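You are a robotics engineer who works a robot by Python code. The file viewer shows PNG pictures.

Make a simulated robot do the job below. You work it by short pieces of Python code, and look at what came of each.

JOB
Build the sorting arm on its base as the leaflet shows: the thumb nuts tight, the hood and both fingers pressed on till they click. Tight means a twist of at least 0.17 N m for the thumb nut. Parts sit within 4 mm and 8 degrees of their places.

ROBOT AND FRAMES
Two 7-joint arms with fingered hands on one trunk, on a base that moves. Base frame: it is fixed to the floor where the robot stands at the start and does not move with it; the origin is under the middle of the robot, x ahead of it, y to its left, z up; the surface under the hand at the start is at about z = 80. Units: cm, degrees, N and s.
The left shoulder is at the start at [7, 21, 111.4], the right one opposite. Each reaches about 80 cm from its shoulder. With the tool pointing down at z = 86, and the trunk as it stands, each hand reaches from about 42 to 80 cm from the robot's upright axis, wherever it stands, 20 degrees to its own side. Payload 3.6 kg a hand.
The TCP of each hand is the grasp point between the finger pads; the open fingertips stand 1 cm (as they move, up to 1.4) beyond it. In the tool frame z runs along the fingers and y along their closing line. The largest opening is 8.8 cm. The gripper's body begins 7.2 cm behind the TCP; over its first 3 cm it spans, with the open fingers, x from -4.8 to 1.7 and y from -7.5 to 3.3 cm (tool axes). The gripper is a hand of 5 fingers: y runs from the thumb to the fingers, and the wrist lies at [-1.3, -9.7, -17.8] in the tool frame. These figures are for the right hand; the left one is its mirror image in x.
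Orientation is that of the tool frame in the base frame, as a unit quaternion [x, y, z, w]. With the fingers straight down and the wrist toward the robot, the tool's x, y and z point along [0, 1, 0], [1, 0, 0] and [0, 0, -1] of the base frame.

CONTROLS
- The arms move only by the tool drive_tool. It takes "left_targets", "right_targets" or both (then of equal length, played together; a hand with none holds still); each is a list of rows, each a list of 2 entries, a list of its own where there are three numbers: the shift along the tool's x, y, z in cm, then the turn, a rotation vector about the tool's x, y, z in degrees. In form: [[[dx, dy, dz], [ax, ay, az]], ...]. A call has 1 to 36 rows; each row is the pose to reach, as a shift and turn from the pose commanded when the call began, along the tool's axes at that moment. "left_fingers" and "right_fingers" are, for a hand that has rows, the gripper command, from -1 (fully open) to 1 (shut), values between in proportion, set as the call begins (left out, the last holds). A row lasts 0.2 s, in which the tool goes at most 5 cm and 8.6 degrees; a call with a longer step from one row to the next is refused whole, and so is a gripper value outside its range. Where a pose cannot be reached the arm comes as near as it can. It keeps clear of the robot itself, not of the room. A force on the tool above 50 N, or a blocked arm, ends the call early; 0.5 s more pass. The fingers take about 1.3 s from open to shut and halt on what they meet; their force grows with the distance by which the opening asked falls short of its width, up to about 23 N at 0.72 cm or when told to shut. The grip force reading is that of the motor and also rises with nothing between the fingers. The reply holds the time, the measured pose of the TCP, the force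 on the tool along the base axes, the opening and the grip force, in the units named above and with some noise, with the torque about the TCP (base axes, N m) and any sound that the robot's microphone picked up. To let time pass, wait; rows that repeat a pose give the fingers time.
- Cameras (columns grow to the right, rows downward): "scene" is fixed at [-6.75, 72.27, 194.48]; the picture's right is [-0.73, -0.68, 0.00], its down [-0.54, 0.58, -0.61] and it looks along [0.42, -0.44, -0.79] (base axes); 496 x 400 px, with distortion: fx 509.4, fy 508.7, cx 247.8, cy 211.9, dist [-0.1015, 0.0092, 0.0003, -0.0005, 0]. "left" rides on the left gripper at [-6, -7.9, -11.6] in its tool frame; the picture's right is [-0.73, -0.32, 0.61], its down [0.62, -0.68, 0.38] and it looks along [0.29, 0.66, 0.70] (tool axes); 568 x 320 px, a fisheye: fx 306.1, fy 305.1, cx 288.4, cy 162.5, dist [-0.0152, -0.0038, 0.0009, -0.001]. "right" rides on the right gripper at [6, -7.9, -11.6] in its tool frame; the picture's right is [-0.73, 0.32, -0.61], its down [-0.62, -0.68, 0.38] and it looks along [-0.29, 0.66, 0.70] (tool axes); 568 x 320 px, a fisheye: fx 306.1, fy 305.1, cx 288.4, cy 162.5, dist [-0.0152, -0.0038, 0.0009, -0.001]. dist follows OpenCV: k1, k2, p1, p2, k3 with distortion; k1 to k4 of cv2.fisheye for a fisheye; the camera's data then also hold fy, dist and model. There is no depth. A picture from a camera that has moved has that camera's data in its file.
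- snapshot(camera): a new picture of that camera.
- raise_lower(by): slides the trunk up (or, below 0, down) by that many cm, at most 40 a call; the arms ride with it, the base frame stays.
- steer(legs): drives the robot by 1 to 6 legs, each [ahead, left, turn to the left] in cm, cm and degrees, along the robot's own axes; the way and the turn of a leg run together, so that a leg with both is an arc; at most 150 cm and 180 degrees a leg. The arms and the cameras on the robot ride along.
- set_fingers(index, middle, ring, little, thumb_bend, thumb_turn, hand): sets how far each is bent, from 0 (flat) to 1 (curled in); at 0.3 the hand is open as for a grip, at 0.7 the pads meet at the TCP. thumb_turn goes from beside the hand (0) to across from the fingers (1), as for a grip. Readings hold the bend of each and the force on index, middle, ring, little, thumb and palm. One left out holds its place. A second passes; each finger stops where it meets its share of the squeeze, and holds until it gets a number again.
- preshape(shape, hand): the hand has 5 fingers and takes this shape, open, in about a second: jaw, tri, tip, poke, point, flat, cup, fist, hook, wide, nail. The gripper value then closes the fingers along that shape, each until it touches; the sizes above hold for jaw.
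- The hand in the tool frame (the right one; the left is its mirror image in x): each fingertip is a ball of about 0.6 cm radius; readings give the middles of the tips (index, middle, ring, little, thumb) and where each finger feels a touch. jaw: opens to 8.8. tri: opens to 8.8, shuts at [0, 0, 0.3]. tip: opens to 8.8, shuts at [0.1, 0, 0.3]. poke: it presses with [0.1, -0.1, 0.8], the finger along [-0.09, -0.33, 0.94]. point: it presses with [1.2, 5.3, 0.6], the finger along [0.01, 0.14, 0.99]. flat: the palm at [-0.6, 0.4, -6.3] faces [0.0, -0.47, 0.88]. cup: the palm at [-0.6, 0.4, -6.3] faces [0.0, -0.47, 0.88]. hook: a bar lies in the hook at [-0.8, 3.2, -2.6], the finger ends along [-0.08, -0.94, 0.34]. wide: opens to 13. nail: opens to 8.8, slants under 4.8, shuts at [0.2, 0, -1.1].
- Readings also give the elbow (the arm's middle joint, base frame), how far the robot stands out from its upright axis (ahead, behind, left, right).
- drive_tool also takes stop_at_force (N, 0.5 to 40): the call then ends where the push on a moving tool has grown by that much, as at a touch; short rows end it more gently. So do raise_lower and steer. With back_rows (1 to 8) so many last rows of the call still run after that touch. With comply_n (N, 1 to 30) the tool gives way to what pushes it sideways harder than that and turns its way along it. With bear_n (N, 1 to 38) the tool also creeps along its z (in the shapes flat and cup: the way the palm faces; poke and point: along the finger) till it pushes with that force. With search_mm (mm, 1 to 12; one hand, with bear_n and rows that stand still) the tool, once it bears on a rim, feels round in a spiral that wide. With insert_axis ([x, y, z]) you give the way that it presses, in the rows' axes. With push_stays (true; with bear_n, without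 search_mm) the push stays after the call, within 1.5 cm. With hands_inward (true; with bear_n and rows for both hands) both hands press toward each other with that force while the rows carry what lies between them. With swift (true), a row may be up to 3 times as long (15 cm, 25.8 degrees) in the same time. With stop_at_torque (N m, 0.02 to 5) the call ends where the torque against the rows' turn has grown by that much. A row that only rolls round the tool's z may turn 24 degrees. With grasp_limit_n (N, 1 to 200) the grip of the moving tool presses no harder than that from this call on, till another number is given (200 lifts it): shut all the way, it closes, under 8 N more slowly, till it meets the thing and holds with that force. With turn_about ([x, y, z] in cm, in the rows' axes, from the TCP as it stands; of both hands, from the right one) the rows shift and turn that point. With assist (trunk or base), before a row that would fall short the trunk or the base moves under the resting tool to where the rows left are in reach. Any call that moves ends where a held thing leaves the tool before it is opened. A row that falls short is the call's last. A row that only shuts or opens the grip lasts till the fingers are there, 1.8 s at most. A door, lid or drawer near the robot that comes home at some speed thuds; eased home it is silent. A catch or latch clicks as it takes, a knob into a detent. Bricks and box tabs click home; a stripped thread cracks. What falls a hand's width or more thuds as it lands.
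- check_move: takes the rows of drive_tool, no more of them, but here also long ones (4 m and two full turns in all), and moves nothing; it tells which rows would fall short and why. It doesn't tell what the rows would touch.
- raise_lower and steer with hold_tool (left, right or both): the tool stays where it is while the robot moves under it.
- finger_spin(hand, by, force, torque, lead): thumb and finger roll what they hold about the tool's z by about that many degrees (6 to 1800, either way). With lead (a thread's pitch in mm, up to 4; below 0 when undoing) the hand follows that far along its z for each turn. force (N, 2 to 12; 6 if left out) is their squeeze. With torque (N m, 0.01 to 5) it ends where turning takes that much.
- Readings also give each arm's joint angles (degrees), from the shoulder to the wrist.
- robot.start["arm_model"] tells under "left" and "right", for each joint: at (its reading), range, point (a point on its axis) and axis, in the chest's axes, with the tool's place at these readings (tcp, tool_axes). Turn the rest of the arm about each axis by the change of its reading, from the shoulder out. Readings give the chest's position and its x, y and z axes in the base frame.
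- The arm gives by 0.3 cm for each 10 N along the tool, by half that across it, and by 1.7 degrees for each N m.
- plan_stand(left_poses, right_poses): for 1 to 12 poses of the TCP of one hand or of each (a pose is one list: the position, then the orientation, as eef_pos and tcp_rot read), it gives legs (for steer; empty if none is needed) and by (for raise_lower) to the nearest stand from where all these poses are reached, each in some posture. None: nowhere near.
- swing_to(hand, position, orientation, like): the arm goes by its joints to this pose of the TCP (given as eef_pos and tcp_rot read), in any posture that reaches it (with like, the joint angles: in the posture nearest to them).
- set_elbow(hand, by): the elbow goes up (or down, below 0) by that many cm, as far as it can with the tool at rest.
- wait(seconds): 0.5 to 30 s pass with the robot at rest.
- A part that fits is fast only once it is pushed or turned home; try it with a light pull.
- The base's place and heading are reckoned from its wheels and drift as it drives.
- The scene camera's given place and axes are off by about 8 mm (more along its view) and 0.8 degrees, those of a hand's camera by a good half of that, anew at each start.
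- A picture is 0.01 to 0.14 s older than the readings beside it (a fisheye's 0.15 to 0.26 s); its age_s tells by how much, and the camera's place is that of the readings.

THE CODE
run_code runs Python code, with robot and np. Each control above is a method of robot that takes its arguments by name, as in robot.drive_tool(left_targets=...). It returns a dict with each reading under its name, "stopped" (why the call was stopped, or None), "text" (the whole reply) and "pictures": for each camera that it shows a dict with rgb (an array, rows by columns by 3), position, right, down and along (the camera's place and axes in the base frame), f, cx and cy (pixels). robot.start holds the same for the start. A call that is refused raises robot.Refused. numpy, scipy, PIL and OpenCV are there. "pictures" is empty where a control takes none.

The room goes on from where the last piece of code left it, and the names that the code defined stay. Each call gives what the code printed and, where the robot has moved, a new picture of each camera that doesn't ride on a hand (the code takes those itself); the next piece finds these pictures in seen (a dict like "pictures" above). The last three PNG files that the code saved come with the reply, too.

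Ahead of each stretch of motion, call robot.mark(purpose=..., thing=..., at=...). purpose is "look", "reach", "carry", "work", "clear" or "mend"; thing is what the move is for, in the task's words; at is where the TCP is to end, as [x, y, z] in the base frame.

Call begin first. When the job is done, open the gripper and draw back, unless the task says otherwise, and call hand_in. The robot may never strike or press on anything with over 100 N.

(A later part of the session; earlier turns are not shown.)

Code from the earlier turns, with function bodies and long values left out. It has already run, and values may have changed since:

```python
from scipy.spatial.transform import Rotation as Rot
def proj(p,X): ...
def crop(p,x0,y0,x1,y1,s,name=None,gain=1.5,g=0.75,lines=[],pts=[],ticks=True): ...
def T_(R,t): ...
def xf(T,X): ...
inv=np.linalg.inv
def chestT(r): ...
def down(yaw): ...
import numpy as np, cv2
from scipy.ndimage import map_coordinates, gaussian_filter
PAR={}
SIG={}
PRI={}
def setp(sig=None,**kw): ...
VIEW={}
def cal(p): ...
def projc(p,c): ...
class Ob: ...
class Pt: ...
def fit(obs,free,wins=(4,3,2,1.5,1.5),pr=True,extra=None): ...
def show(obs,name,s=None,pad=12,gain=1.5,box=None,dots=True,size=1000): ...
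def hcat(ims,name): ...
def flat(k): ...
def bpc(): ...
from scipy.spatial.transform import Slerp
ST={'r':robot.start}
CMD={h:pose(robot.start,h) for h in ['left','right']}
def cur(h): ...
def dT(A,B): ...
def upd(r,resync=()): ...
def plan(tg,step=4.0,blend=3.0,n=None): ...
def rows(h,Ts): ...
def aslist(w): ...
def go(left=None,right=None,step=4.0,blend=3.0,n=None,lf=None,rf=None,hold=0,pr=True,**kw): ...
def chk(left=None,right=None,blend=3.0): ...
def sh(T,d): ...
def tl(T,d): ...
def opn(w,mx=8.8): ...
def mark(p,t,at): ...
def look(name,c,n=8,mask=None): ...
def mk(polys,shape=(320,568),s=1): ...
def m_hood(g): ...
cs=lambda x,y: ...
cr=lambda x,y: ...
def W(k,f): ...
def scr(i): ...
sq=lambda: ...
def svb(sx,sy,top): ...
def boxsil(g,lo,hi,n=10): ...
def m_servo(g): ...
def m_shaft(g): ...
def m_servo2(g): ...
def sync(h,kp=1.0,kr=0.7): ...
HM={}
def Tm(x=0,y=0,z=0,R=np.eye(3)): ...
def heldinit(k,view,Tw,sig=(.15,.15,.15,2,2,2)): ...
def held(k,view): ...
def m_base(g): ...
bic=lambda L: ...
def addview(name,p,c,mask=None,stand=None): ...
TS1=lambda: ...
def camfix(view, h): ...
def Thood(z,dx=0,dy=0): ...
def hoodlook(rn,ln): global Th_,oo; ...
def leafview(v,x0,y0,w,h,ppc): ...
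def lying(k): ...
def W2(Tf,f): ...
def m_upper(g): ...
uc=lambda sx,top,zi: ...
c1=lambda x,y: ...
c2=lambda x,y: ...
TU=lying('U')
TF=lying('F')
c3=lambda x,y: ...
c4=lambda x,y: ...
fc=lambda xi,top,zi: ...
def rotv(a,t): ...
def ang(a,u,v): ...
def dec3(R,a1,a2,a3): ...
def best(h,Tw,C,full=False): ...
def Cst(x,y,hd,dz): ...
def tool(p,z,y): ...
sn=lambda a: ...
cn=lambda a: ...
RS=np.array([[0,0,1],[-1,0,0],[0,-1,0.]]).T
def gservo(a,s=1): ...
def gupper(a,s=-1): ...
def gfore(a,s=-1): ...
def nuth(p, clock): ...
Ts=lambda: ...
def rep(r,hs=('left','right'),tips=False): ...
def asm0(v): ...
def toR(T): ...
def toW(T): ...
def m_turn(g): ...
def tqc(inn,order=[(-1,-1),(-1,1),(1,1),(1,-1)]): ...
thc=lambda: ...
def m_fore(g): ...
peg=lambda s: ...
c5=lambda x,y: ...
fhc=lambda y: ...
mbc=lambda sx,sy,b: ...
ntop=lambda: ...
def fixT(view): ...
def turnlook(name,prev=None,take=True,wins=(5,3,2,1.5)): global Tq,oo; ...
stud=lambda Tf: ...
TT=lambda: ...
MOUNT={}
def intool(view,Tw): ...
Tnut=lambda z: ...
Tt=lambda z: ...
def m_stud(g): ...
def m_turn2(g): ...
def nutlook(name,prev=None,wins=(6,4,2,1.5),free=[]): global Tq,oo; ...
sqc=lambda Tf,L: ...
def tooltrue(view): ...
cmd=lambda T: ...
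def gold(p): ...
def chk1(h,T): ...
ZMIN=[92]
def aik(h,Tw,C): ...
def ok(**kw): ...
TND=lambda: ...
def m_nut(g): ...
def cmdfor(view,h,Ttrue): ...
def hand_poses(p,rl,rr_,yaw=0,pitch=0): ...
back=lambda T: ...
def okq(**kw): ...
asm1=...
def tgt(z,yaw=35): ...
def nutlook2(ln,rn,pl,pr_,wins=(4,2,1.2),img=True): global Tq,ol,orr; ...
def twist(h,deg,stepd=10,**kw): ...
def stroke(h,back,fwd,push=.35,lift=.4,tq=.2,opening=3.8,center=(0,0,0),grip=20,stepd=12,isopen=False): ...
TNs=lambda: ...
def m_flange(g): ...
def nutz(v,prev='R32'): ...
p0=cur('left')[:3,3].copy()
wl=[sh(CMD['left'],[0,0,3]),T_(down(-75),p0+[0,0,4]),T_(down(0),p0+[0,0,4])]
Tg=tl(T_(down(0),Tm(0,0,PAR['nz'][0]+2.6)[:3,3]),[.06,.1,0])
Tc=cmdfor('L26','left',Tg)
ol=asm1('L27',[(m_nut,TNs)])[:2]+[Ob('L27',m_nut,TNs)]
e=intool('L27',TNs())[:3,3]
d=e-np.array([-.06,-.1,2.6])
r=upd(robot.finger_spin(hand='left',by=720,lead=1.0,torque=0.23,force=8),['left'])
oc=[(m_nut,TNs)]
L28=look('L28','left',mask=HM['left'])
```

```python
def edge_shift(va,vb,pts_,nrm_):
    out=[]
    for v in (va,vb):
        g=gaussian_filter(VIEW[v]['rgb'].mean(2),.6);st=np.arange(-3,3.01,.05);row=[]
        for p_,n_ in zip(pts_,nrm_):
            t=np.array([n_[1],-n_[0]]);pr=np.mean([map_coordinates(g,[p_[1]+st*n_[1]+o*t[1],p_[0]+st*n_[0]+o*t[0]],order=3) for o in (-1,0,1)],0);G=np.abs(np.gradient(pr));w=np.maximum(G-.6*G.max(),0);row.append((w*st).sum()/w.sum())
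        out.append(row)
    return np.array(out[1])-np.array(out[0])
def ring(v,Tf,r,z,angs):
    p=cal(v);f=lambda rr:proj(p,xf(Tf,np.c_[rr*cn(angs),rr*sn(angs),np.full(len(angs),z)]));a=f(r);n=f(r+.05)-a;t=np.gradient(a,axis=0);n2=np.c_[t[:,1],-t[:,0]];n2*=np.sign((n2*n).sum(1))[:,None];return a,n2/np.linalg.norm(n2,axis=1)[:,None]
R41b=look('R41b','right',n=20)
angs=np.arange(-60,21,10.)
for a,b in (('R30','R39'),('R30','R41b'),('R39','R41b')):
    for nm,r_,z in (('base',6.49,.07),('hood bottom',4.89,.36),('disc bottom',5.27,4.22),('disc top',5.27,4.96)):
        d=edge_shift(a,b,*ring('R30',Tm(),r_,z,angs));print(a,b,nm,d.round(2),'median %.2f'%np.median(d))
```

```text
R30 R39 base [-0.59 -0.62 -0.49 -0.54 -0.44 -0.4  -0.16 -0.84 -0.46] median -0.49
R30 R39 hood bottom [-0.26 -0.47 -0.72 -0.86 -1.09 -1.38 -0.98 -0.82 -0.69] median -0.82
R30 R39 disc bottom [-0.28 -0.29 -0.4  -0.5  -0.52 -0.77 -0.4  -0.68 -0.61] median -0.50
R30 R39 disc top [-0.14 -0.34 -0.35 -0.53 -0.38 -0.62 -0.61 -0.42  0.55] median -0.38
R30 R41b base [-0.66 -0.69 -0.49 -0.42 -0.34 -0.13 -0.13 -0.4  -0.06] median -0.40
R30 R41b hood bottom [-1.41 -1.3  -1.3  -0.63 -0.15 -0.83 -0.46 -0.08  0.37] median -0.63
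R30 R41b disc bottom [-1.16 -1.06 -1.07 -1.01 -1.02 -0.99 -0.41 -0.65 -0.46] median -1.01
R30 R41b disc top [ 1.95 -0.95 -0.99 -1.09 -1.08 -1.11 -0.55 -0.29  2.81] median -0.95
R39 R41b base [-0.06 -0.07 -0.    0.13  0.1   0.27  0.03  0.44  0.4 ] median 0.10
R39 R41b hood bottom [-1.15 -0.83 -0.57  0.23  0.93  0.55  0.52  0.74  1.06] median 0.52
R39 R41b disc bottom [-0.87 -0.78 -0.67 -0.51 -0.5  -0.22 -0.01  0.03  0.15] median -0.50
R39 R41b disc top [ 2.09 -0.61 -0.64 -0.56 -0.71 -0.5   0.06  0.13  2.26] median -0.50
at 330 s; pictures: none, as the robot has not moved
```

```python
SIG['v_L28']*=1.5;PAR['v_L28']=PAR['v_L27'].copy();PAR['nz'][0]=5.03
ol=asm1('L28',[(m_nut,TNs)])[:2]+[Ob('L28',m_nut,TNs)];fit(ol,['v_L28'],wins=(6,4,2,1.2),pr=False);e=intool('L28',TNs())[:3,3];print('nut in tool',e)
d=e-np.array([-.06,-.1,2.6])
mark('work','thumb nut',cur('left'))
r=go(left=tl(CMD['left'],d),n=1,hold=6,lf=1.0,grasp_limit_n=23)
r=twist('left',30,stepd=2.5,stop_at_torque=0.2)
```

```text
nut in tool [-0.31 -0.27  2.45]
left pos [44.34 16.78 87.99] z [ 0.    0.01 -1.  ] yaw 40.8 F [0.14, 0.36, -0.06] M [0.01, -0.01, 0.02] w 1.67 gf 23.1 q [105, 4, -133, 125, 58, -81, 156] dcmd [-0.    0.04  0.05  0.   -0.    0.  ]
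  touch [[-0.08, 1.06, 0.22], None, None, None, [0.02, -1.18, 0.27]] [21.3, 0.0, 0.0, 0.1, 20.4, 0.1]
STOPPED: stopped in row 10 (left hand): the torque grew by the amount asked; the commanded pose is now the measured one
left pos [44.18 17.03 87.92] z [ 0.01  0.02 -1.  ] yaw 18.6 F [0.0, 2.5, 0.4] M [0.07, -0.04, 0.19] w 1.66 gf 23.3 q [105, 11, -136, 131, 41, -76, 142] dcmd [ 0.29 -0.08  0.12 -0.24  0.3  -7.83]
  touch [[-0.05, 1.3, 0.31], None, None, None, [-0.32, -1.09, 0.15]] [23.5, 0.0, 0.1, 0.1, 19.7, 0.0]
  moved in tool [ 0.29  0.04  0.07 -0.32  0.23 22.17] Mz -0.190273119712771
at 335 s; pictures: scene
```

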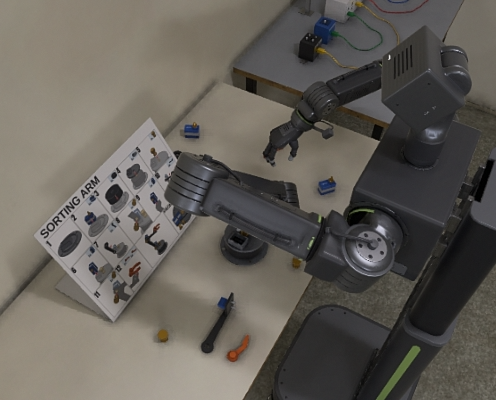

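```python
r=twist('left',10,stepd=1.5,stop_at_torque=0.05)
r=go(left=sh(CMD['left'],[0,0,.45]),n=3,hold=3)
nutz('R42','R41')
for nm,r_,z in (('base',6.49,.07),('hood bottom',4.89,.36),('disc bottom',5.27,4.22),('disc top',5.27,4.96)):
    d=edge_shift('R41b','R42',*ring('R41',Tm(),r_,z,angs));print(nm,'median %.2f'%np.median(d))
```

```text
STOPPED: stopped in row 3 (left hand): the torque grew by the amount asked; the commanded pose is now the measured one
left pos [44.18 17.05 87.91] z [ 0.01  0.02 -1.  ] yaw 16.3 F [-0.2, 5.1, 0.7] M [0.05, -0.05, 0.15] w 1.64 gf 23.3 q [104, 12, -136, 131, 39, -75, 139] dcmd [ 0.02  0.    0.01 -0.02 -0.01 -7.62]
  touch [[-0.13, 1.18, 0.3], None, None, None, [-0.14, -1.07, 0.14]] [19.5, 0.1, 0.1, 0.0, 14.4, 0.0]
  moved in tool [ 0.02  0.01  0.01 -0.02 -0.02  2.38] Mz -0.1505872359912769
STOPPED: stopped in row 2 (left hand): the held thing left the tool; the commanded pose is now the measured one
left pos [44.98 17.44 88.02] z [ 0.01  0.02 -1.  ] yaw 16.4 F [11.3, 7.6, 0.1] M [0.02, -0.04, 0.02] w 0.62 gf 23.0 q [104, 12, -136, 130, 39, -75, 138] dcmd [ 0.14  0.87  0.35 -0.18  0.14 -0.16]
  touch [[-0.04, 0.34, -0.17], None, None, None, None] [23.0, 0.0, 0.1, 0.0, 0.1, 0.0]
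R42 nut z [4.985] 25 0.47
base median 0.74
hood bottom median 0.65
disc bottom median 2.56
disc top median 3.30
at 337 s; pictures: scene
```

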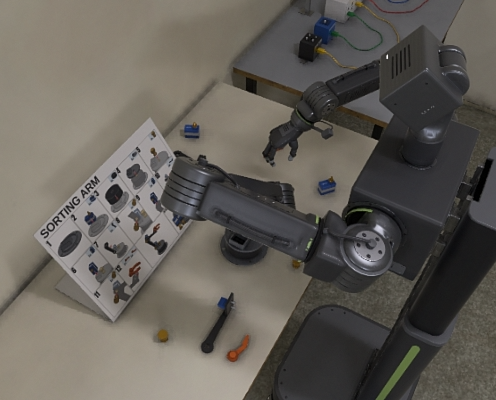

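```python
mark('mend','thumb nut',cur('left'))
r=go(left=sh(CMD['left'],[-.3,-.2,0]),n=1,hold=3,lf=opn(4.4))
nutz('R43','R41')
for nm,r_,z in (('base',6.49,.07),('hood bottom',4.89,.36),('disc bottom',5.27,4.22),('disc top',5.27,4.96)):
    d=edge_shift('R41b','R43',*ring('R41',Tm(),r_,z,angs));print(nm,d.round(1),'median %.2f'%np.median(d))
hcat([crop(VIEW[v],85,0,225,110,4,gain=2) for v in ('R41b','R42','R43')],'a.png')
```

```text
left pos [44.41 16.97 88.16] z [ 0.01  0.02 -1.  ] yaw 16.4 F [1.2, 1.3, 0.88] M [-0.02, -0.01, 0.03] w 4.43 gf 0.1 q [104, 12, -136, 131, 39, -75, 139] dcmd [-0.18 -0.33 -0.15  0.16  0.02  0.  ]
  extra {'heard': 'snap'}
R43 nut z [5.007] 32 0.24
base [-0.  -0.  -0.   0.2  0.   0.2  0.1  0.2  0.2] median 0.13
hood bottom [ 0.8  0.8  0.8  0.2 -0.6 -0.2 -0.  -0.6 -0.7] median -0.04
disc bottom [0.6 0.8 0.7 0.8 1.  0.8 0.5 1.  1. ] median 0.77
disc top [ 0.5  0.7  0.8  0.8  1.2  1.1  0.4  1.  -0.9] median 0.76
at 339 s; pictures: scene, a.png
```

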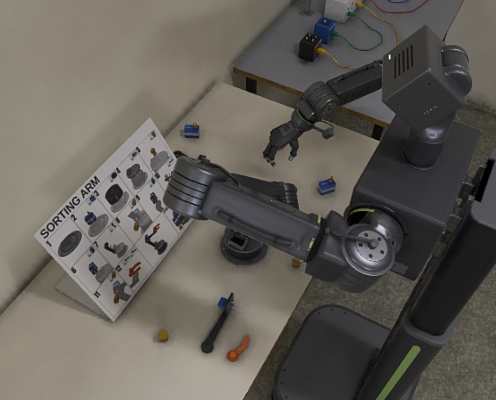

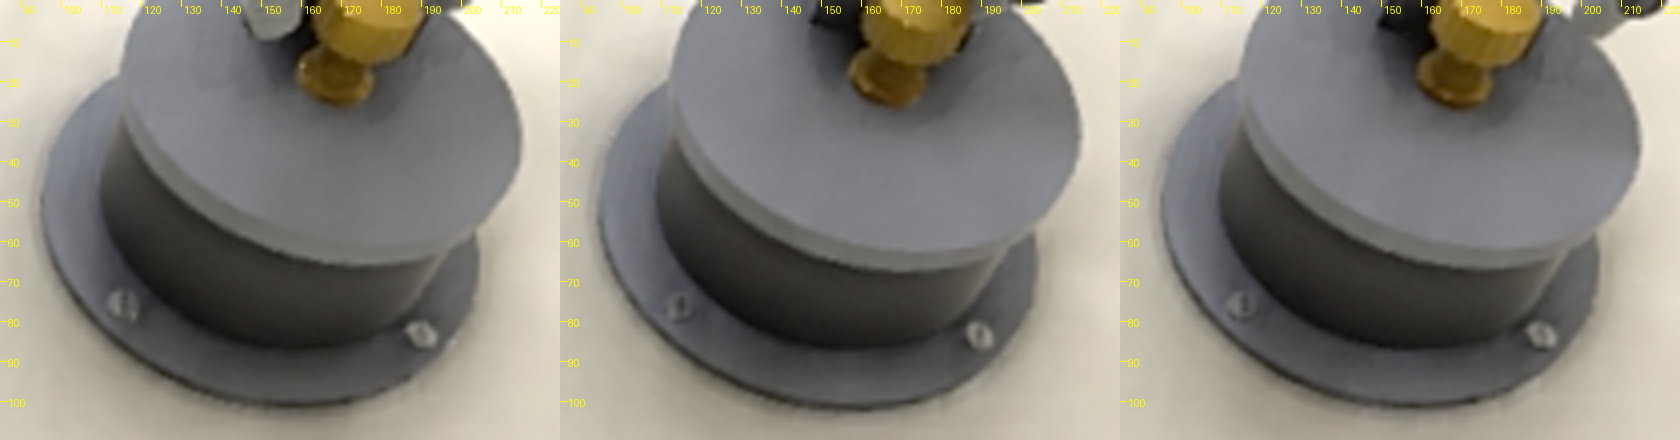

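```python
PAR['nz'][0]=5.0;PAR['hseat'][:]=0;setp([.02,.02,.3,.3,.3,1.5],tseat=[0,0,4.22,0,0,0])
def gservo(a,s=1): 
    z=np.array([-sn(a),0,-cn(a)]);return tool(np.array([1.35,0,2.45])-.28*z,z,[0,s,0])
Ts2=lambda dz=0:Tm(-3.08,1.68,4.96+2.22+dz,RS)
C=chestT(ST['r'])
for a in (35,45,55):
    print(a,best('right',toR(flat('B')()@gservo(a)),C,True),best('right',toR(Ts2()@gservo(a)),C,True))
a=45;Tg=toR(flat('B')()@gservo(a));pre=sh(tl(Tg,[0,0,-3]),[0,0,3])
wl=[sh(CMD['left'],[0,0,5]),toR(T_(down(-35),Tm(-22,2,15)[:3,3]))]
print(okq(right=[pre,Tg,sh(Tg,[0,0,9]),toR(Ts2(6)@gservo(a)),toR(Ts2()@gservo(a))],blend=1),okq(left=wl),pre[:3,3])
```

```text
35 (1, array([  58.,   76., -140.,  143.,  -39.,  -79.,  169.]), array([ 32., -43., 114.])) (17, array([ 35.,  24., -85., 125., -13., -63.,  -9.]), array([ 38., -21.,  96.]))
45 (6, array([-52.,  72., -25., 138., -54., -55., 164.]), array([ 19., -45., 111.])) (17, array([  89.,    9., -128.,  126.,    1.,  -64.,   50.]), array([ 50., -12., 118.]))
55 (12, array([ -2.,  80., -84., 132., 113.,  67.,   9.]), array([ 26., -45., 112.])) (20, array([  92.,   12., -125.,  124.,   11.,  -52.,   49.]), array([ 50., -13., 119.]))
right hand would fall short: row 5, 6, 7, 8, 9, 10, 11, 12, 13, 15, 16, 17, 18, 19, 20, 21, 22, 23, 24, 25, 26, 27, 28, 29, 30, 31, 32, 33, 34, True [ 38.16 -16.95  88.  ]
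at 339 s; pictures: scene
```

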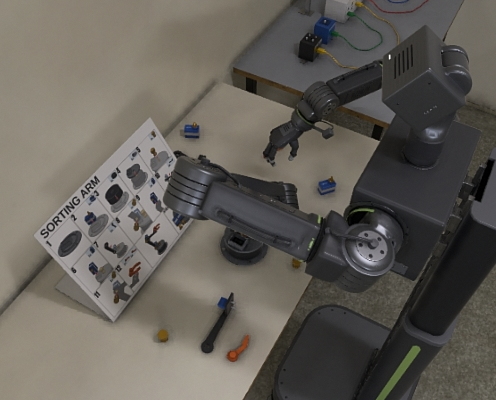

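```python
Ts3=lambda dz=0:Tm(-6.08,1.68,19+dz,RS)
rx,ry,rh=ST['r']['robot x, y, heading']
KK={}
for a in (45,55):
  for s in (1,-1):
    KK[f'Bpick{a},{s}']=('right',flat('B')()@gservo(a,s));KK[f'Cpick{a},{s}']=('right',flat('C')()@gservo(a,s));KK[f's2put{a},{s}']=('right',Ts2()@gservo(a,s));KK[f's3put{a},{s}']=('right',Ts3()@gservo(a,s))
for a in (45,55,62):
    KK[f'Upick{a}']=('right',TU()@gupper(a));KK[f'Uput{a}']=('right',Tm(-3,-2.8,8.2)@gupper(a));KK[f'Fpick{a}']=('right',TF()@gfore(a));KK[f'Fput{a}']=('right',Tm(-6,-2.8,20)@gfore(a))
    KK[f'FpickL{a}']=('left',TF()@gfore(a,1));KK[f'FputL{a}']=('left',Tm(-6,-2.8,20)@gfore(a,1))
for k,(h,T) in KK.items(): print('%-12s'%k,[int(best(h,toR(T),Cst(rx+.3,ry,rh,dz))) for dz in (-8,0,9,18,27)])
```

```text
Bpick45,1    [-24, -11, 6, 25, 39]
Cpick45,1    [24, 26, 35, -99, -99]
s2put45,1    [7, 10, 18, 31, 40]
s3put45,1    [16, 12, 13, 18, 25]
Bpick45,-1   [7, 14, 26, 42, 38]
Cpick45,-1   [-99, -99, -99, -99, -99]
s2put45,-1   [-9, -11, -14, -10, -8]
s3put45,-1   [-7, -10, -13, -16, -15]
Bpick55,1    [-19, -5, 12, 31, 38]
Cpick55,1    [20, 23, 31, -99, -99]
s2put55,1    [11, 12, 20, 32, 42]
s3put55,1    [21, 16, 16, 21, 28]
Bpick55,-1   [9, 17, 30, 36, 30]
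Cpick55,-1   [-99, -99, -99, -99, -99]
s2put55,-1   [-6, -8, -10, -11, -9]
s3put55,-1   [-8, -8, -11, -14, -14]
Upick45      [42, 50, 54, 40, -99]
Uput45       [11, 17, 21, 21, 15]
Fpick45      [10, 11, 17, 18, 12]
Fput45       [4, 11, 16, 18, 18]
FpickL45     [-12, -3, 10, 28, 49]
FputL45      [5, 12, 17, 19, 18]
Upick55      [40, 48, 59, 43, -99]
Uput55       [18, 25, 29, 28, 24]
Fpick55      [5, 6, 11, 18, 9]
Fput55       [10, 18, 23, 26, 27]
FpickL55     [-13, -2, 12, 31, 54]
FputL55      [11, 19, 25, 27, 27]
Upick62      [39, 47, 56, 41, -99]
Uput62       [24, 29, 29, 32, 29]
Fpick62      [1, 3, 11, 17, 6]
Fput62       [15, 23, 28, 30, 32]
FpickL62     [-12, -1, 15, 34, 51]
FputL62      [16, 23, 29, 32, 33]
at 339 s; pictures: none, as the robot has not moved
```

```python
ZMIN[0]=90
for nm,p in (('low',[-3.08,-5.7,8.2]),('high',[-6.08,-5.7,20])):
    for bk in (0,-8):
        for dz in (9,18,27):
            Cc=Cst(rx+.3,ry,rh,dz)@T_(np.eye(3),[bk,0,0])
            print(nm,bk,dz,[int(best('left',toR(nuth(p,c)),Cc)) for c in range(-120,91,15)])
for dz in (9,18): print('N1',dz,[(y,int(best('left',toR(T_(down(y),flat('N1')()[:3,3]+[0,0,2.6])),Cst(rx+.3,ry,rh,dz)))) for y in (-120,-90,-60,-30,0)])
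```

```text
low 0 9 [28, 22, 16, 7, 0, -5, -7, -7, -10, -11, -8, -4, 0, 2, 3]
low 0 18 [32, 42, 38, 32, 27, 23, 18, 11, 9, 11, 9, 10, 7, 4, 1]
low 0 27 [14, 28, 42, 45, 48, 42, 37, 33, 27, 23, 17, 12, 7, 4, 1]
low -8 9 [29, 29, 23, 19, 15, 12, 11, 9, 2, 0, 0, 1, 3, 4, 4]
low -8 18 [37, 46, 44, 38, 33, 30, 28, 21, 17, 14, 13, 12, 9, 7, 5]
low -8 27 [16, 31, 44, 48, 51, 47, 41, 34, 28, 25, 19, 13, 10, 6, 2]
high 0 9 [2, -2, -7, -11, -15, -17, -17, -16, -13, -9, -7, -10, -14, -18, -14]
high 0 18 [21, 16, 10, 5, 1, -4, -7, -7, -7, -10, -11, -11, -6, 0, 2]
high 0 27 [34, 37, 30, 25, 20, 14, 8, 6, 5, 3, 6, 6, 7, 6, 4]
high -8 9 [10, 6, 1, -1, -4, -6, -6, -5, -3, 0, 0, -2, -7, -5, -2]
high -8 18 [28, 22, 17, 13, 9, 6, 5, 5, 1, 0, -1, 0, 1, 4, 8]
high -8 27 [40, 43, 37, 31, 26, 23, 21, 20, 14, 11, 11, 11, 12, 10, 9]
N1 9 [(-120, 19), (-90, 11), (-60, 4), (-30, 0), (0, -9)]
N1 18 [(-120, 34), (-90, 26), (-60, 20), (-30, 13), (0, 3)]
at 339 s; pictures: none, as the robot has not moved
```

```python
ZMIN[0]=92;aS=50;sync('left');sync('right')
Tg=toR(flat('C')()@gservo(aS));pre=sh(tl(Tg,[0,0,-3]),[0,0,3.5])
wl=[sh(CMD['left'],[0,0,6]),toR(T_(down(-45),Tm(-20,3,14)[:3,3]))];wr=[pre]
def pxof(h,T,X): return projc(VIEW['L0'],xf(inv(T@MOUNT[h]),np.atleast_2d(X)))[0]
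print(pxof('left',wl[-1],Tm(-3,0,7)[:3,3]))
print(okq(right=[pre,Tg,sh(Tg,[0,0,8]),toR(Ts2(6)@gservo(aS)),toR(Ts2()@gservo(aS))],blend=1))
if ok(left=wl,right=wr):
    mark('reach','servo',Tg)
    r=go(left=wl,right=wr,rf=opn(4.8),hold=1)
    R44=look('R44','right',mask=HM['right']);L29=look('L29','left',mask=HM['left'])
    o=Ob('R44',m_servo2,flat('C'))
    show([o,Ob('R44',m_upper,TU)],'a.png',box=(0,0,568,320),s=2)
    def asm2(v,oc=[]):
        oc=oc+[(m_nut,TNs)];return [Ob(v,m_turn2,TT,occ=oc),Ob(v,m_base,flat('base'),occ=oc+[(m_turn,TT),(m_hood,Ts)]),Ob(v,m_nut,TNs,occ=oc[:-1]+[(m_turn,TT)])]
    ol=asm2('L29');fit(ol,['v_L29','tseat'],wins=(5,3,1.5));show(ol,'b.png',size=600)
```

```text
[381.68  45.74]
right hand would fall short: row 33, 34, 35, 36 (row 33: the arm would meet the other arm; short by 2.2 cm and 8.0 degrees; the last pose is in
left pos [42.62 36.99 94.22] z [ 0. -0. -1.] yaw -44.8 F [0.0, 0.8, -0.4] M [0.0, -0.05, 0.04] w 4.39 gf 0.1 q [117, 78, -136, 123, 98, -35, -24] dcmd [ 0.06 -0.12  0.08 -0.25  0.11 -0.06]
right pos [82.38 -4.77 88.28] z [ 0.59  0.49 -0.64] yaw -50.1 F [-0.4, 0.3, 0.4] M [-0.01, 0.0, -0.01] w 4.72 gf 0.1 q [34, 21, -28, 74, -9, -52, 112] dcmd [ 0.06 -0.01  0.12 -0.18  0.02  0.03]
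L29:118/0.23 L29:37/0.21 L29:58/0.31
  tseat [ 0.    0.    4.26  0.01  0.2  -0.45] +- [0.02 0.02 0.03 0.24 0.2  0.62]
at 344 s; pictures: scene, a.png, b.png
```

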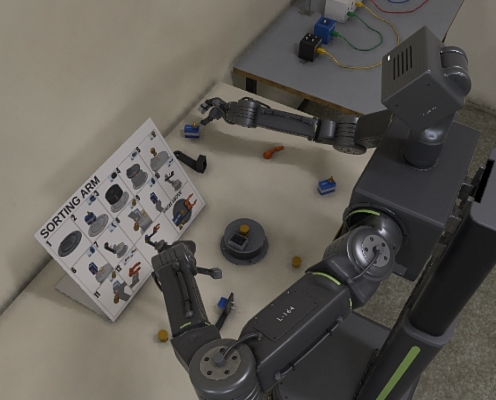

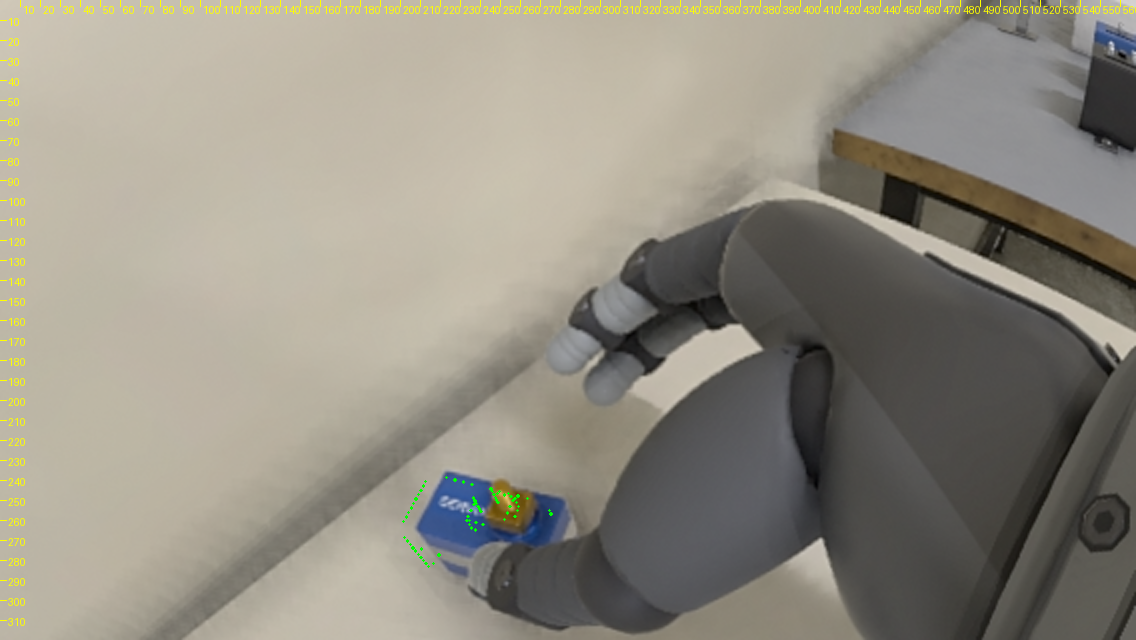

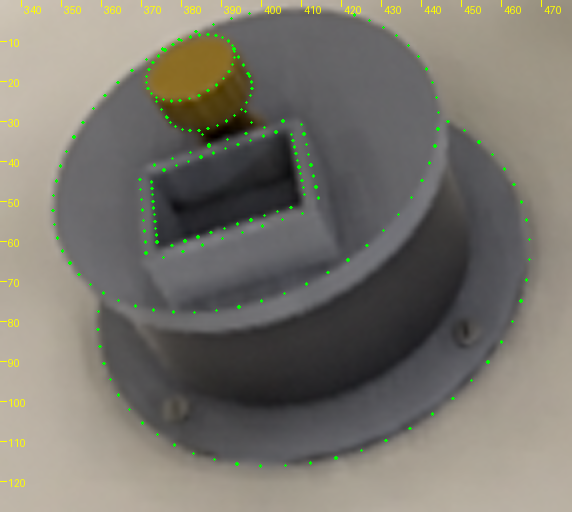

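```python
R44['mask']=HM['right']|mk([[(232,275),(245,268),(300,262),(300,319),(232,319)]])
PRI['C']=PAR['C'].copy();SIG['v_R44']=np.array([.1,.1,.1,.15,.15,.15])
pp=[Pt('R44',W('C',svb(-1,1,1)),[222,235]),Pt('R44',W('C',svb(-1,-1,1)),[208,263]),Pt('R44',W('C',svb(1,1,1)),[283,249])]
fit(pp,['C'],wins=(1,1),pr=False);fit([o],['C','v_R44'],wins=(3,2,1.2));print(PAR['v_R44'])
sync('right');Tg=flat('C')()@gservo(aS);Tc=cmdfor('R44','right',Tg)
wr=[sh(tl(Tc,[0,0,-1]),[0,0,1.5]),Tc]
if ok(right=wr,blend=1):
    r=go(right=wr,step=1.5,blend=1,hold=1,rf=opn(4.4))
    R45=look('R45','right',mask=HM['right']);PAR['v_R45']=PAR['v_R44'].copy();SIG['v_R45']*=1.5
    o2=Ob('R45',m_servo2,flat('C'));fit([o2],['v_R45'],wins=(6,4,2,1.2));print(PAR['v_R45'],'tool vs grasp',dT(Tg,tooltrue('R45')))
    hcat([show([o],None,size=500),show([o2],None,size=700,pad=25)],'a.png')
```

```text
R44:64/0.25
  C [  85.28   -3.19 -140.3 ] +- [0.13 0.11 0.65]
[ 0.    0.01  0.01 -0.02  0.01 -0.01]
right pos [83.76 -3.9  82.8 ] z [ 0.59  0.49 -0.64] yaw -49.9 F [-0.2, 0.0, -0.8] M [0.0, 0.01, 0.0] w 4.37 gf 0.1 q [37, 16, -30, 58, -16, -41, 118] dcmd [-0.02 -0.01 -0.1   0.11 -0.19 -0.23]
R45:96/0.28
[-0.07 -0.05  0.04 -0.03 -0.18  0.14] tool vs grasp [ 0.07  0.09  0.09  0.02  0.13 -0.17]
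at 345 s; pictures: scene, a.png
```

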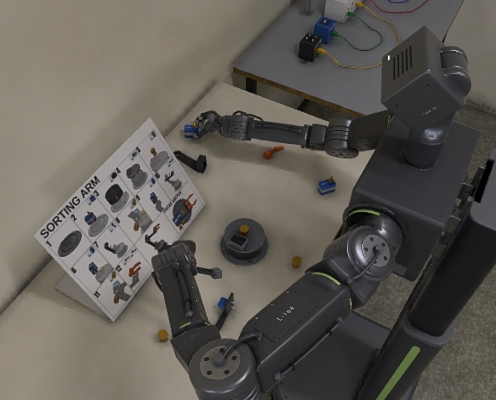

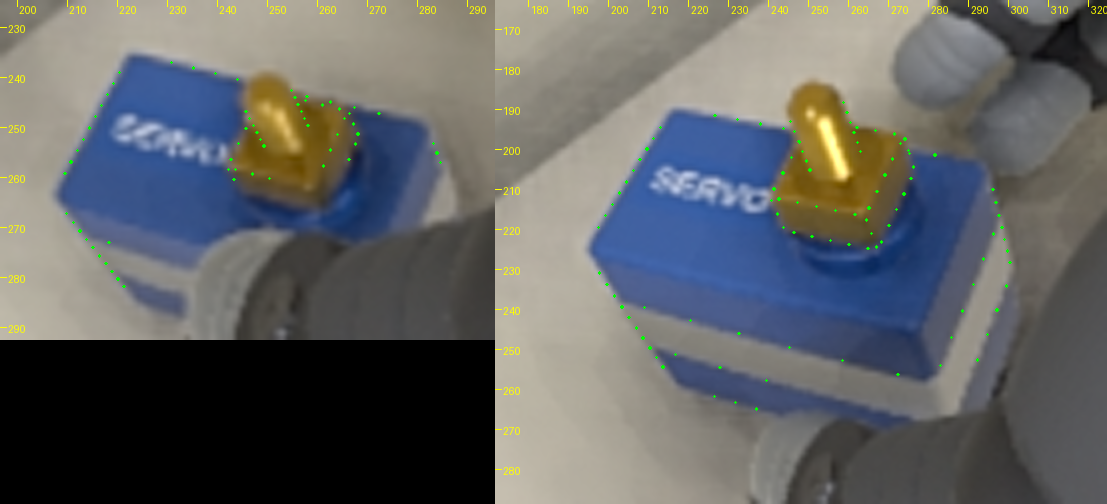

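```python
sync('right')
r=go(right=CMD['right'],rf=1.0,n=1,grasp_limit_n=16)
R46=look('R46','right',mask=HM['right2'],n=6);PAR['v_R46']=PAR['v_R45'].copy()
heldinit('hS','R46',flat('C')(),sig=(.2,.2,.2,3,3,3))
o=Ob('R46',m_servo2,held('hS','R46'));fit([o],['hS'],wins=(4,2,1.2))
GS=inv(held('hS','R46')())@tooltrue('R46');sync('right')
Ts2=lambda dz=0:TT()@T_(RS,[PAR['tq'][0],PAR['sv'][2]/2,PAR['tt'][1]+PAR['sv'][0]/2+dz])
Te=toR(Ts2(2.7)@GS);A=sh(CMD['right'],[0,0,7]);B_=sh(Te,[0,0,3.5])
Rm=Slerp([0,1],Rot.from_matrix([A[:3,:3],B_[:3,:3]]))(.6).as_matrix()
wr=[A,T_(Rm,[58,2,95]),B_,Te]
if ok(right=wr+[sh(Te,[0,0,-2.7])],blend=3):
    mark('carry','servo',sh(Te,[0,0,-2.7]))
    r=go(right=wr,blend=3.5,step=3.8,hold=1)
    R47=look('R47','right',mask=HM['right2']);L30=look('L30','left',mask=HM['left']);PAR['v_L30']=PAR['v_L29'].copy()
    Tq=held('hS','R47');oc=[(m_servo2,Tq)]
    orr=[Ob('R47',m_servo2,Tq)]+asm2('R47',oc);ol=[Ob('L30',m_servo2,Tq)]+asm2('L30',oc)
    hcat([show(orr,None,size=850),show(ol,None,size=700)],'a.png')
```

```text
right pos [83.75 -3.9  82.78] z [ 0.59  0.49 -0.64] yaw -50.1 F [0.0, -0.09, 0.05] M [0.0, 0.0, -0.01] w 1.98 gf 15.4 q [37, 16, -30, 58, -16, -41, 118] dcmd [-0.02 -0.01  0.01 -0.11 -0.08 -0.02]
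  touch [[0.75, 1.21, 0.32], [-0.87, 1.16, 0.29], None, None, [-0.04, -1.31, 0.23]] [7.1, 7.6, 0.0, 0.0, 14.7, 0.0]
R46:82/0.20
  hS [ 0.09 -0.03  0.09  0.84 -0.39  0.33] +- [0.03 0.04 0.04 0.53 0.3  0.57]
right pos [42.97 19.75 91.64] z [ 0.62  0.15 -0.77] yaw 102.2 F [-0.4, 0.5, 0.1] M [0.03, 0.0, -0.02] w 1.94 gf 15.9 q [58, 23, -93, 128, 12, -66, 8] dcmd [-0.1   0.08  0.04 -0.2  -0.3   0.3 ]
  touch [[0.76, 1.16, 0.27], [-0.7, 1.18, 0.34], None, None, [0.13, -1.31, 0.19]] [7.8, 6.9, 0.1, 0.0, 14.6, 0.0]
at 354 s; pictures: scene, a.png
```

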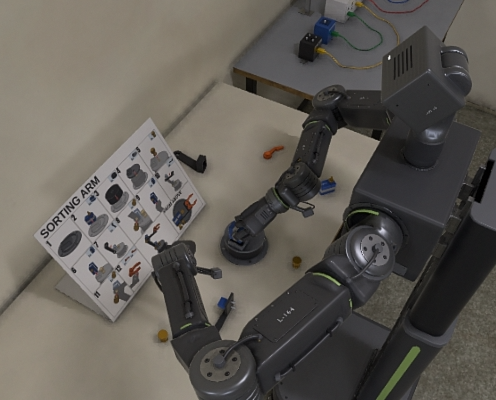

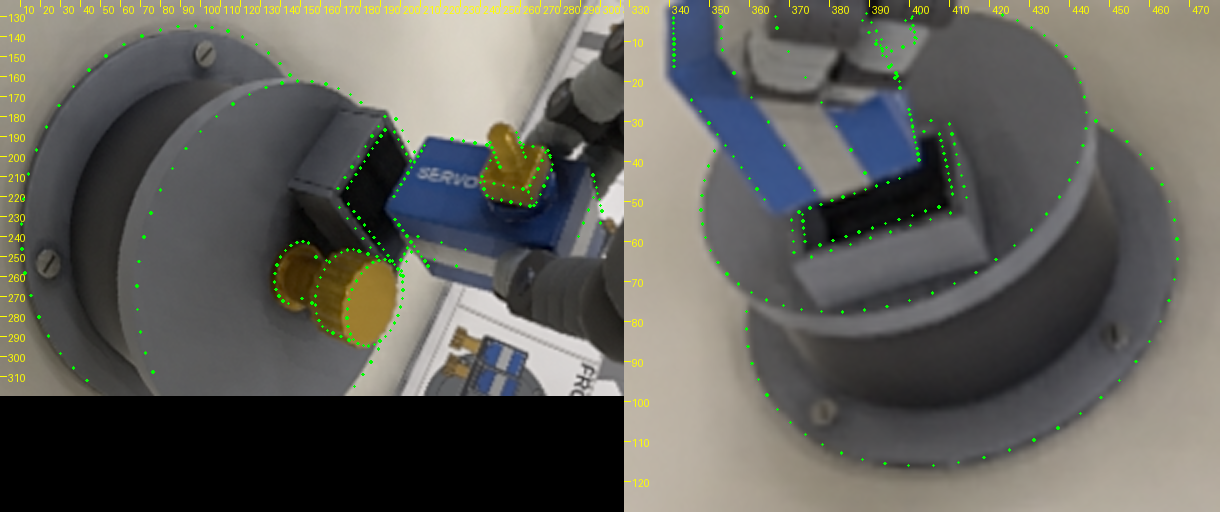

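```python
L30['mask']=HM['left']|mk([[(352,0),(410,0),(405,20),(385,28),(360,24)]]);SIG['v_R47']*=1.5
fit(orr[1:]+ol[1:],['v_R47','v_L30'],wins=(5,3,2),pr=False)
fit(orr+ol,['v_R47','v_L30','hS','tseat'],wins=(3,2,1.2));print(PAR['v_R47'])
def err(Tgoal,Tnow): 
    D=inv(Tm())@Tnow@inv(Tgoal)@Tm();return np.r_[xf(inv(Tm()),Tnow[:3,3])-xf(inv(Tm()),Tgoal[:3,3]),np.degrees(Rot.from_matrix(D[:3,:3]).as_rotvec())]
print('servo vs seat (model axes)',err(Ts2(),Tq()))
hcat([show(orr,None,box=(130,160,310,300),s=5),show(ol,None,box=(335,0,430,80),s=8)],'a.png')
```

```text
R47:88/0.27 R47:69/0.23 R47:29/0.31 R47:59/0.33 L30:52/0.30 L30:82/0.15 L30:37/0.29 L30:0/0.00
  hS [-0.   -0.06  0.12  1.18  0.51  1.63] +- [0.02 0.03 0.03 0.51 0.26 0.54]
  tseat [-0.01 -0.01  4.27 -0.19  0.07 -1.87] +- [0.01 0.02 0.02 0.2  0.21 0.36]
[ 0.18  0.02 -0.05  0.04  0.13  0.37]
servo vs seat (model axes) [-0.12  0.09  2.87 -0.77 -0.48  1.59]
at 354 s; pictures: a.png
```

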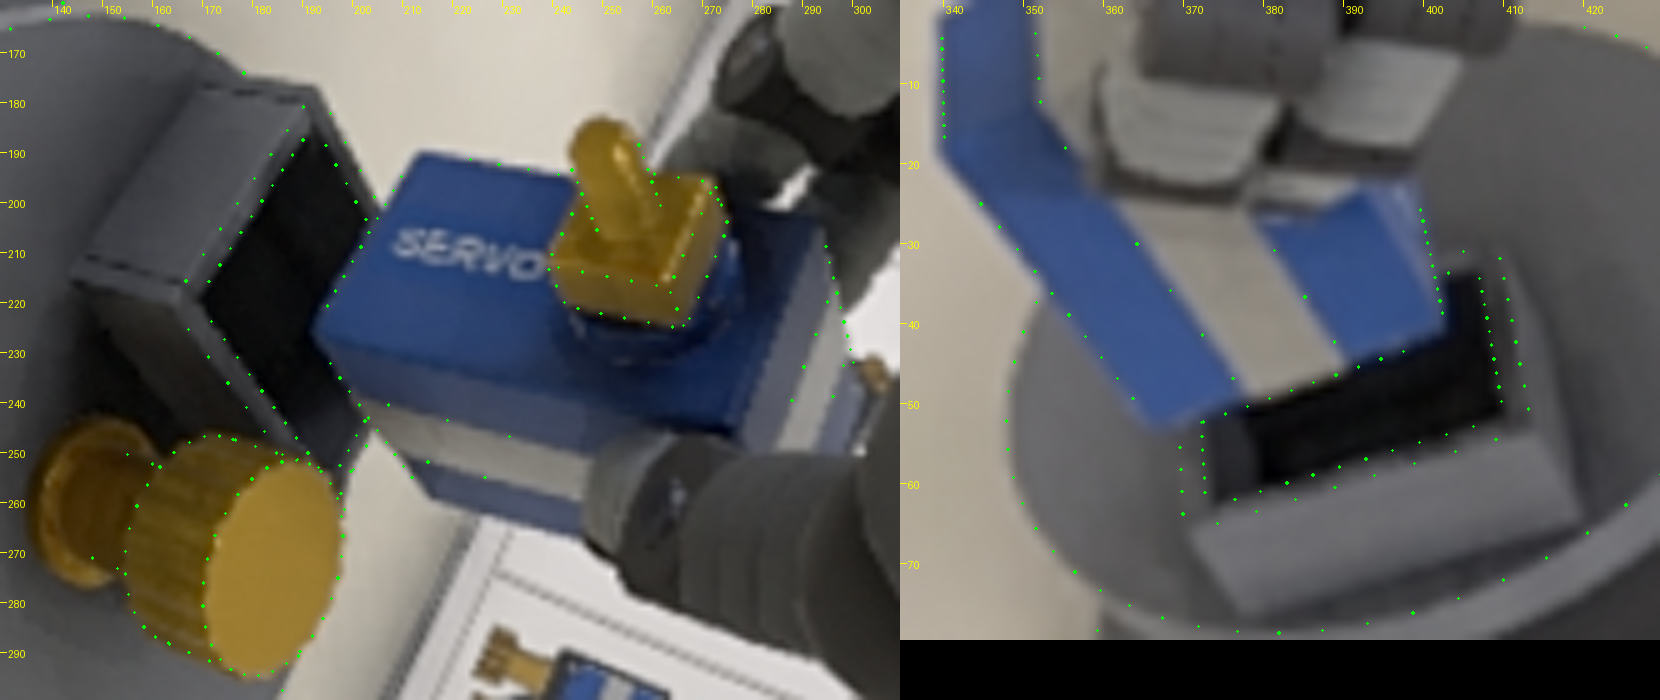

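```python
sync('right');GS=inv(Tq())@tooltrue('R47');w=[cmdfor('R47','right',Ts2(d)@GS) for d in (2.1,-.4)];Cs=CMD['right'].copy();Tt0=tooltrue('R47')
r=go(right=w,step=.4,blend=.1,stop_at_force=3.5)
R48=look('R48','right',mask=HM['right2']);L31=look('L31','left',mask=HM['left']|mk([[(352,0),(420,0),(415,35),(385,45),(360,40)]]));PAR['v_L31']=PAR['v_L30'].copy();PAR['v_R48']=PAR['v_R47'].copy();SIG['v_R48']*=1.5
Tq=held('hS','R48');oc=[(m_servo2,Tq)]
orr=[Ob('R48',m_servo2,Tq,occ=[(m_turn,TT),(m_nut,TNs)])]+asm2('R48',oc);ol=[Ob('L31',m_servo2,Tq,occ=[(m_turn,TT)])]+asm2('L31',oc)
fit(orr[1:]+ol[1:],['v_R48','v_L31'],wins=(5,3,2),pr=False)
fit(orr+ol,['v_R48','v_L31','hS'],wins=(3,2,1.2));print('servo vs seat',err(Ts2(),Tq()))
hcat([show(orr,None,box=(150,160,330,300),s=4),show(ol,None,box=(335,0,430,80),s=7)],'a.png')
```

```text
STOPPED: stopped in row 7 (right hand): the force on the tool changed by as much as was asked; the commanded pose now lies on the row's line, as far along as the tool got
right pos [42.91 19.59 90.39] z [ 0.63  0.14 -0.76] yaw 100.5 F [0.2, -0.1, 1.0] M [0.02, -0.02, -0.02] w 1.97 gf 15.9 q [56, 23, -94, 127, 8, -67, 10] dcmd [-1.33 -0.01 -1.56 -0.04  0.09  0.14]
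  touch [[0.69, 1.19, 0.29], [-0.82, 1.1, 0.31], None, None, [0.05, -1.47, 0.22]] [8.2, 6.4, 0.1, 0.1, 14.8, 0.0]
R48:73/0.23 R48:50/0.33 R48:25/0.54 R48:57/0.43 L31:40/0.16 L31:69/0.21 L31:36/0.27 L31:0/0.00
  hS [ 0.01 -0.04  0.14 -0.16  0.2  -1.64] +- [0.02 0.04 0.03 0.51 0.27 0.56]
servo vs seat [-0.   -0.04  1.56  0.25  3.29 -1.49]
at 356 s; pictures: scene, a.png
```

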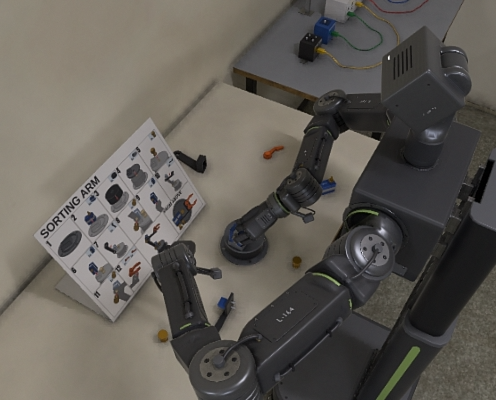

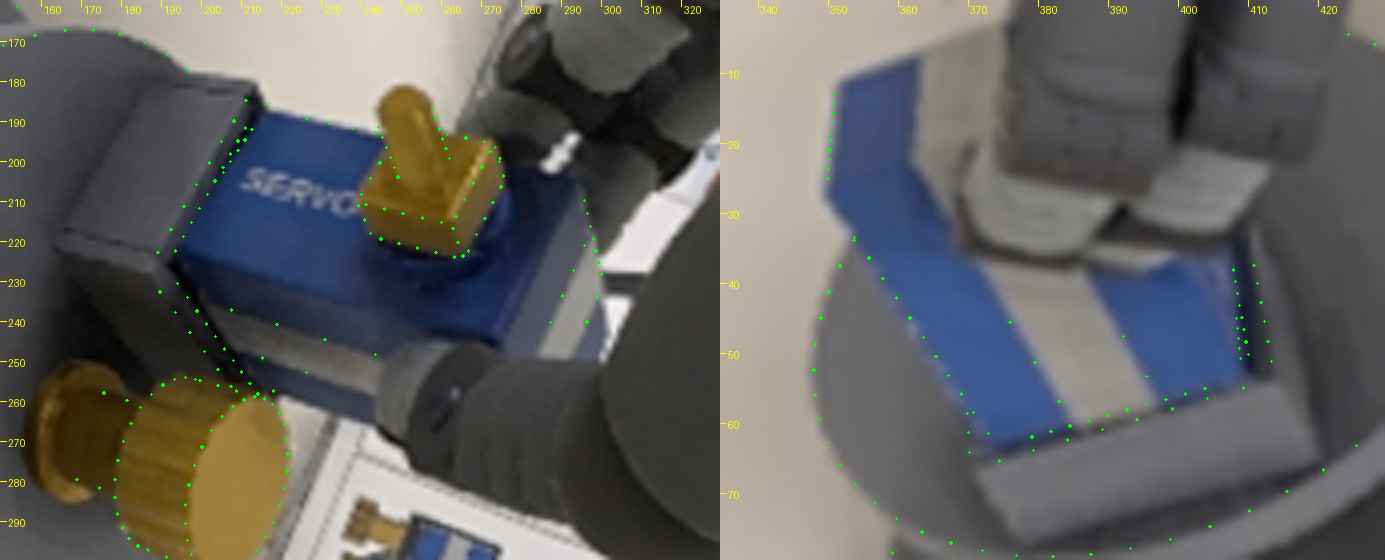

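```python
bc=np.array([-PAR['sv'][0]/2,0,PAR['sv'][2]/2]);print('bottom centre err',xf(inv(Tm()),xf(Tq(),bc))-xf(inv(Tm()),xf(Ts2(),bc)))
sync('right');Goal=lambda d:Ts2(d)@T_(Rot.from_rotvec(np.radians([0,0,0])).as_matrix(),[0,0,0])
# half of the fitted turn: the single fits scatter by 1.5 degrees
PAR['hS'][3:]=[.4,.3,-.4];fit(orr[:1]+ol[:1],['v_R48'],wins=(1.5,),pr=False) if False else None
s0=SIG['hS'].copy();PRI['hS']=PAR['hS'].copy();SIG['hS']=np.array([.2,.2,.2,.4,.4,.4]);fit(orr+ol,['v_R48','v_L31','hS'],wins=(1.5,1.2),pr=False);SIG['hS']=s0
print(err(Ts2(),Tq()),'bottom',xf(inv(Tm()),xf(Tq(),bc))-xf(inv(Tm()),xf(Ts2(),bc)))
GS=inv(Tq())@tooltrue('R48');w=[cmdfor('R48','right',Ts2(d)@GS) for d in (1.85,-.4)]
go(right=w[0],n=2,pr=False)
r=go(right=w[1],step=.35,stop_at_force=3.5)
def s2look(rn,ln,prn,pln):
    global Tq,orr,ol
    look(rn,'right',mask=HM['right2']);look(ln,'left',mask=HM['left']|mk([[(355,0),(425,0),(420,42),(385,52),(362,48)]]));PAR['v_'+ln]=PAR['v_'+pln].copy();PAR['v_'+rn]=PAR['v_'+prn].copy();SIG['v_'+rn]*=1.5
    Tq=held('hS',rn);oc=[(m_servo2,Tq)]
    orr=[Ob(rn,m_servo2,Tq,occ=[(m_turn,TT),(m_nut,TNs)])]+asm2(rn,oc);ol=[Ob(ln,m_servo2,Tq,occ=[(m_turn,TT)])]+asm2(ln,oc)
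    fit(orr[1:]+ol[1:],['v_'+rn,'v_'+ln],wins=(5,3,2),pr=False)
    fit(orr+ol,['v_'+rn,'v_'+ln,'hS'],wins=(3,2,1.2),pr=False);print('servo vs seat',err(Ts2(),Tq()))
    hcat([show(orr,None,box=(150,160,330,300),s=4),show(ol,None,box=(335,0,430,80),s=7)],'a.png')
s2look('R49','L32','R48','L31')
```

```text
bottom centre err [-0.17 -0.03  1.56]
[-0.03 -0.04  1.56  0.26  2.34 -0.95] bottom [-0.15 -0.03  1.56]
STOPPED: stopped in row 9 (right hand): the force on the tool changed by as much as was asked; the commanded pose now lies on the row's line, as far along as the tool got
right pos [42.91 19.59 88.79] z [ 0.64  0.11 -0.76] yaw 101.4 F [-1.6, 0.2, 0.8] M [0.0, 0.0, 0.0] w 1.92 gf 15.7 q [55, 22, -95, 125, 8, -66, 8] dcmd [-0.19  0.01 -0.3   0.15  0.05 -0.08]
  touch [[0.64, 1.3, 0.32], [-0.73, 1.16, 0.28], None, None, [0.0, -1.4, 0.26]] [7.9, 7.7, 0.1, 0.1, 15.0, 0.0]
servo vs seat [ 0.01 -0.03  0.1   0.74 -0.46 -0.16]
at 359 s; pictures: scene, a.png
```

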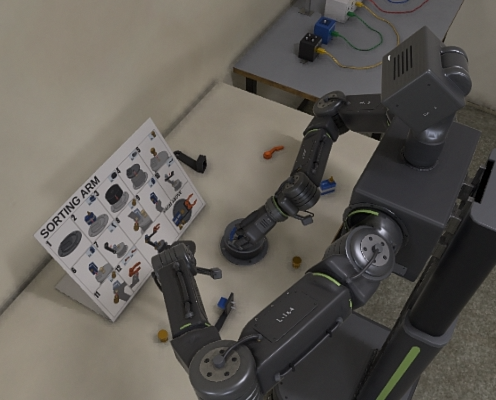

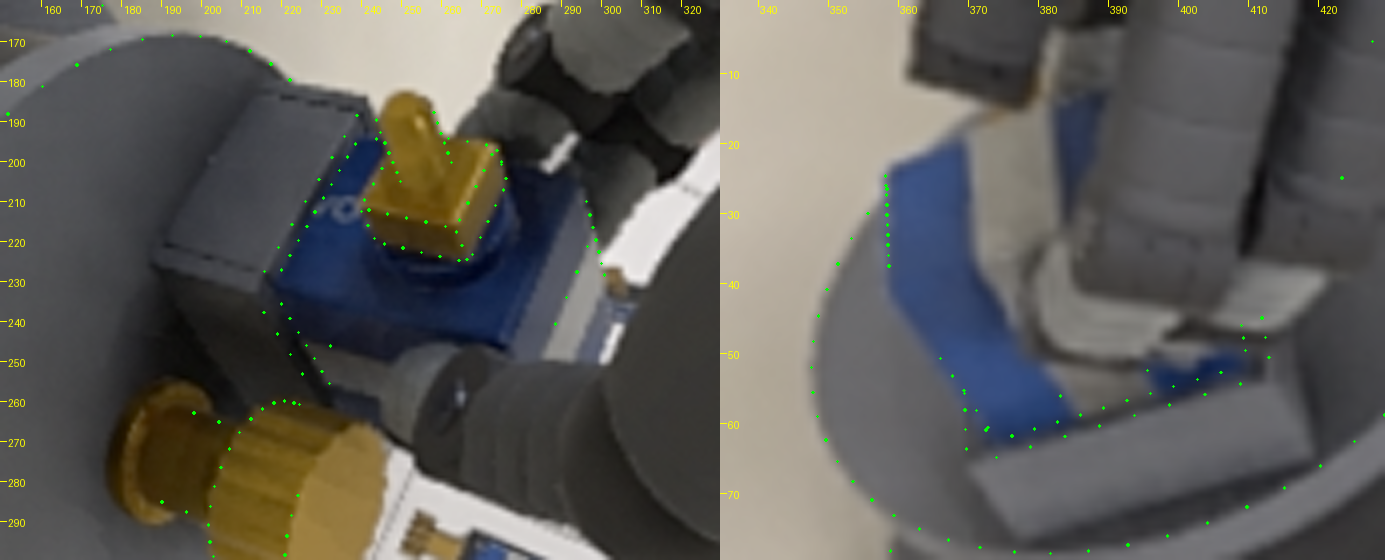

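```python
def axin(h,d): return (CMD[h][:3,:3].T@np.array(d,float)).round(4).tolist()
mark('work','servo',cur('right'))
z0=cur('right')[2,3]
r=go(right=CMD['right'],n=7,bear_n=8,insert_axis=axin('right',[0,0,-1]));print(cur('right')[2,3]-z0)
r=go(right=sh(CMD['right'],[0,0,.7]),n=3,hold=3);print(cur('right')[2,3]-z0)
s2look('R50','L33','R49','L32')
```

```text
right pos [42.94 19.73 88.76] z [ 0.64  0.11 -0.76] yaw 101.4 F [-0.56, -0.18, 5.42] M [0.02, -0.02, 0.02] w 1.9 gf 16.3 q [55, 22, -95, 125, 8, -66, 8] dcmd [-0.03  0.13  0.06  0.01 -0.11 -0.  ]
  touch [[0.69, 1.15, 0.39], [-0.83, 1.06, 0.31], None, None, [-0.05, -1.45, 0.2]] [8.1, 8.4, 0.1, 0.0, 16.2, 0.0]
-0.030000000000001137
right pos [42.94 19.67 89.13] z [ 0.64  0.11 -0.76] yaw 101.4 F [0.01, 0.3, -0.74] M [0.01, -0.01, 0.01] w 1.89 gf 16.2 q [55, 22, -94, 125, 9, -67, 8] dcmd [ 0.22 -0.05  0.24  0.1   0.12 -0.04]
  touch [[0.8, 1.18, 0.31], [-0.8, 1.07, 0.28], None, None, [0.07, -1.37, 0.19]] [7.3, 7.4, 0.1, 0.0, 14.9, 0.1]
0.3399999999999892
servo vs seat [ 0.01 -0.04  0.36  0.92 -0.79 -0.47]
at 362 s; pictures: scene, a.png
```

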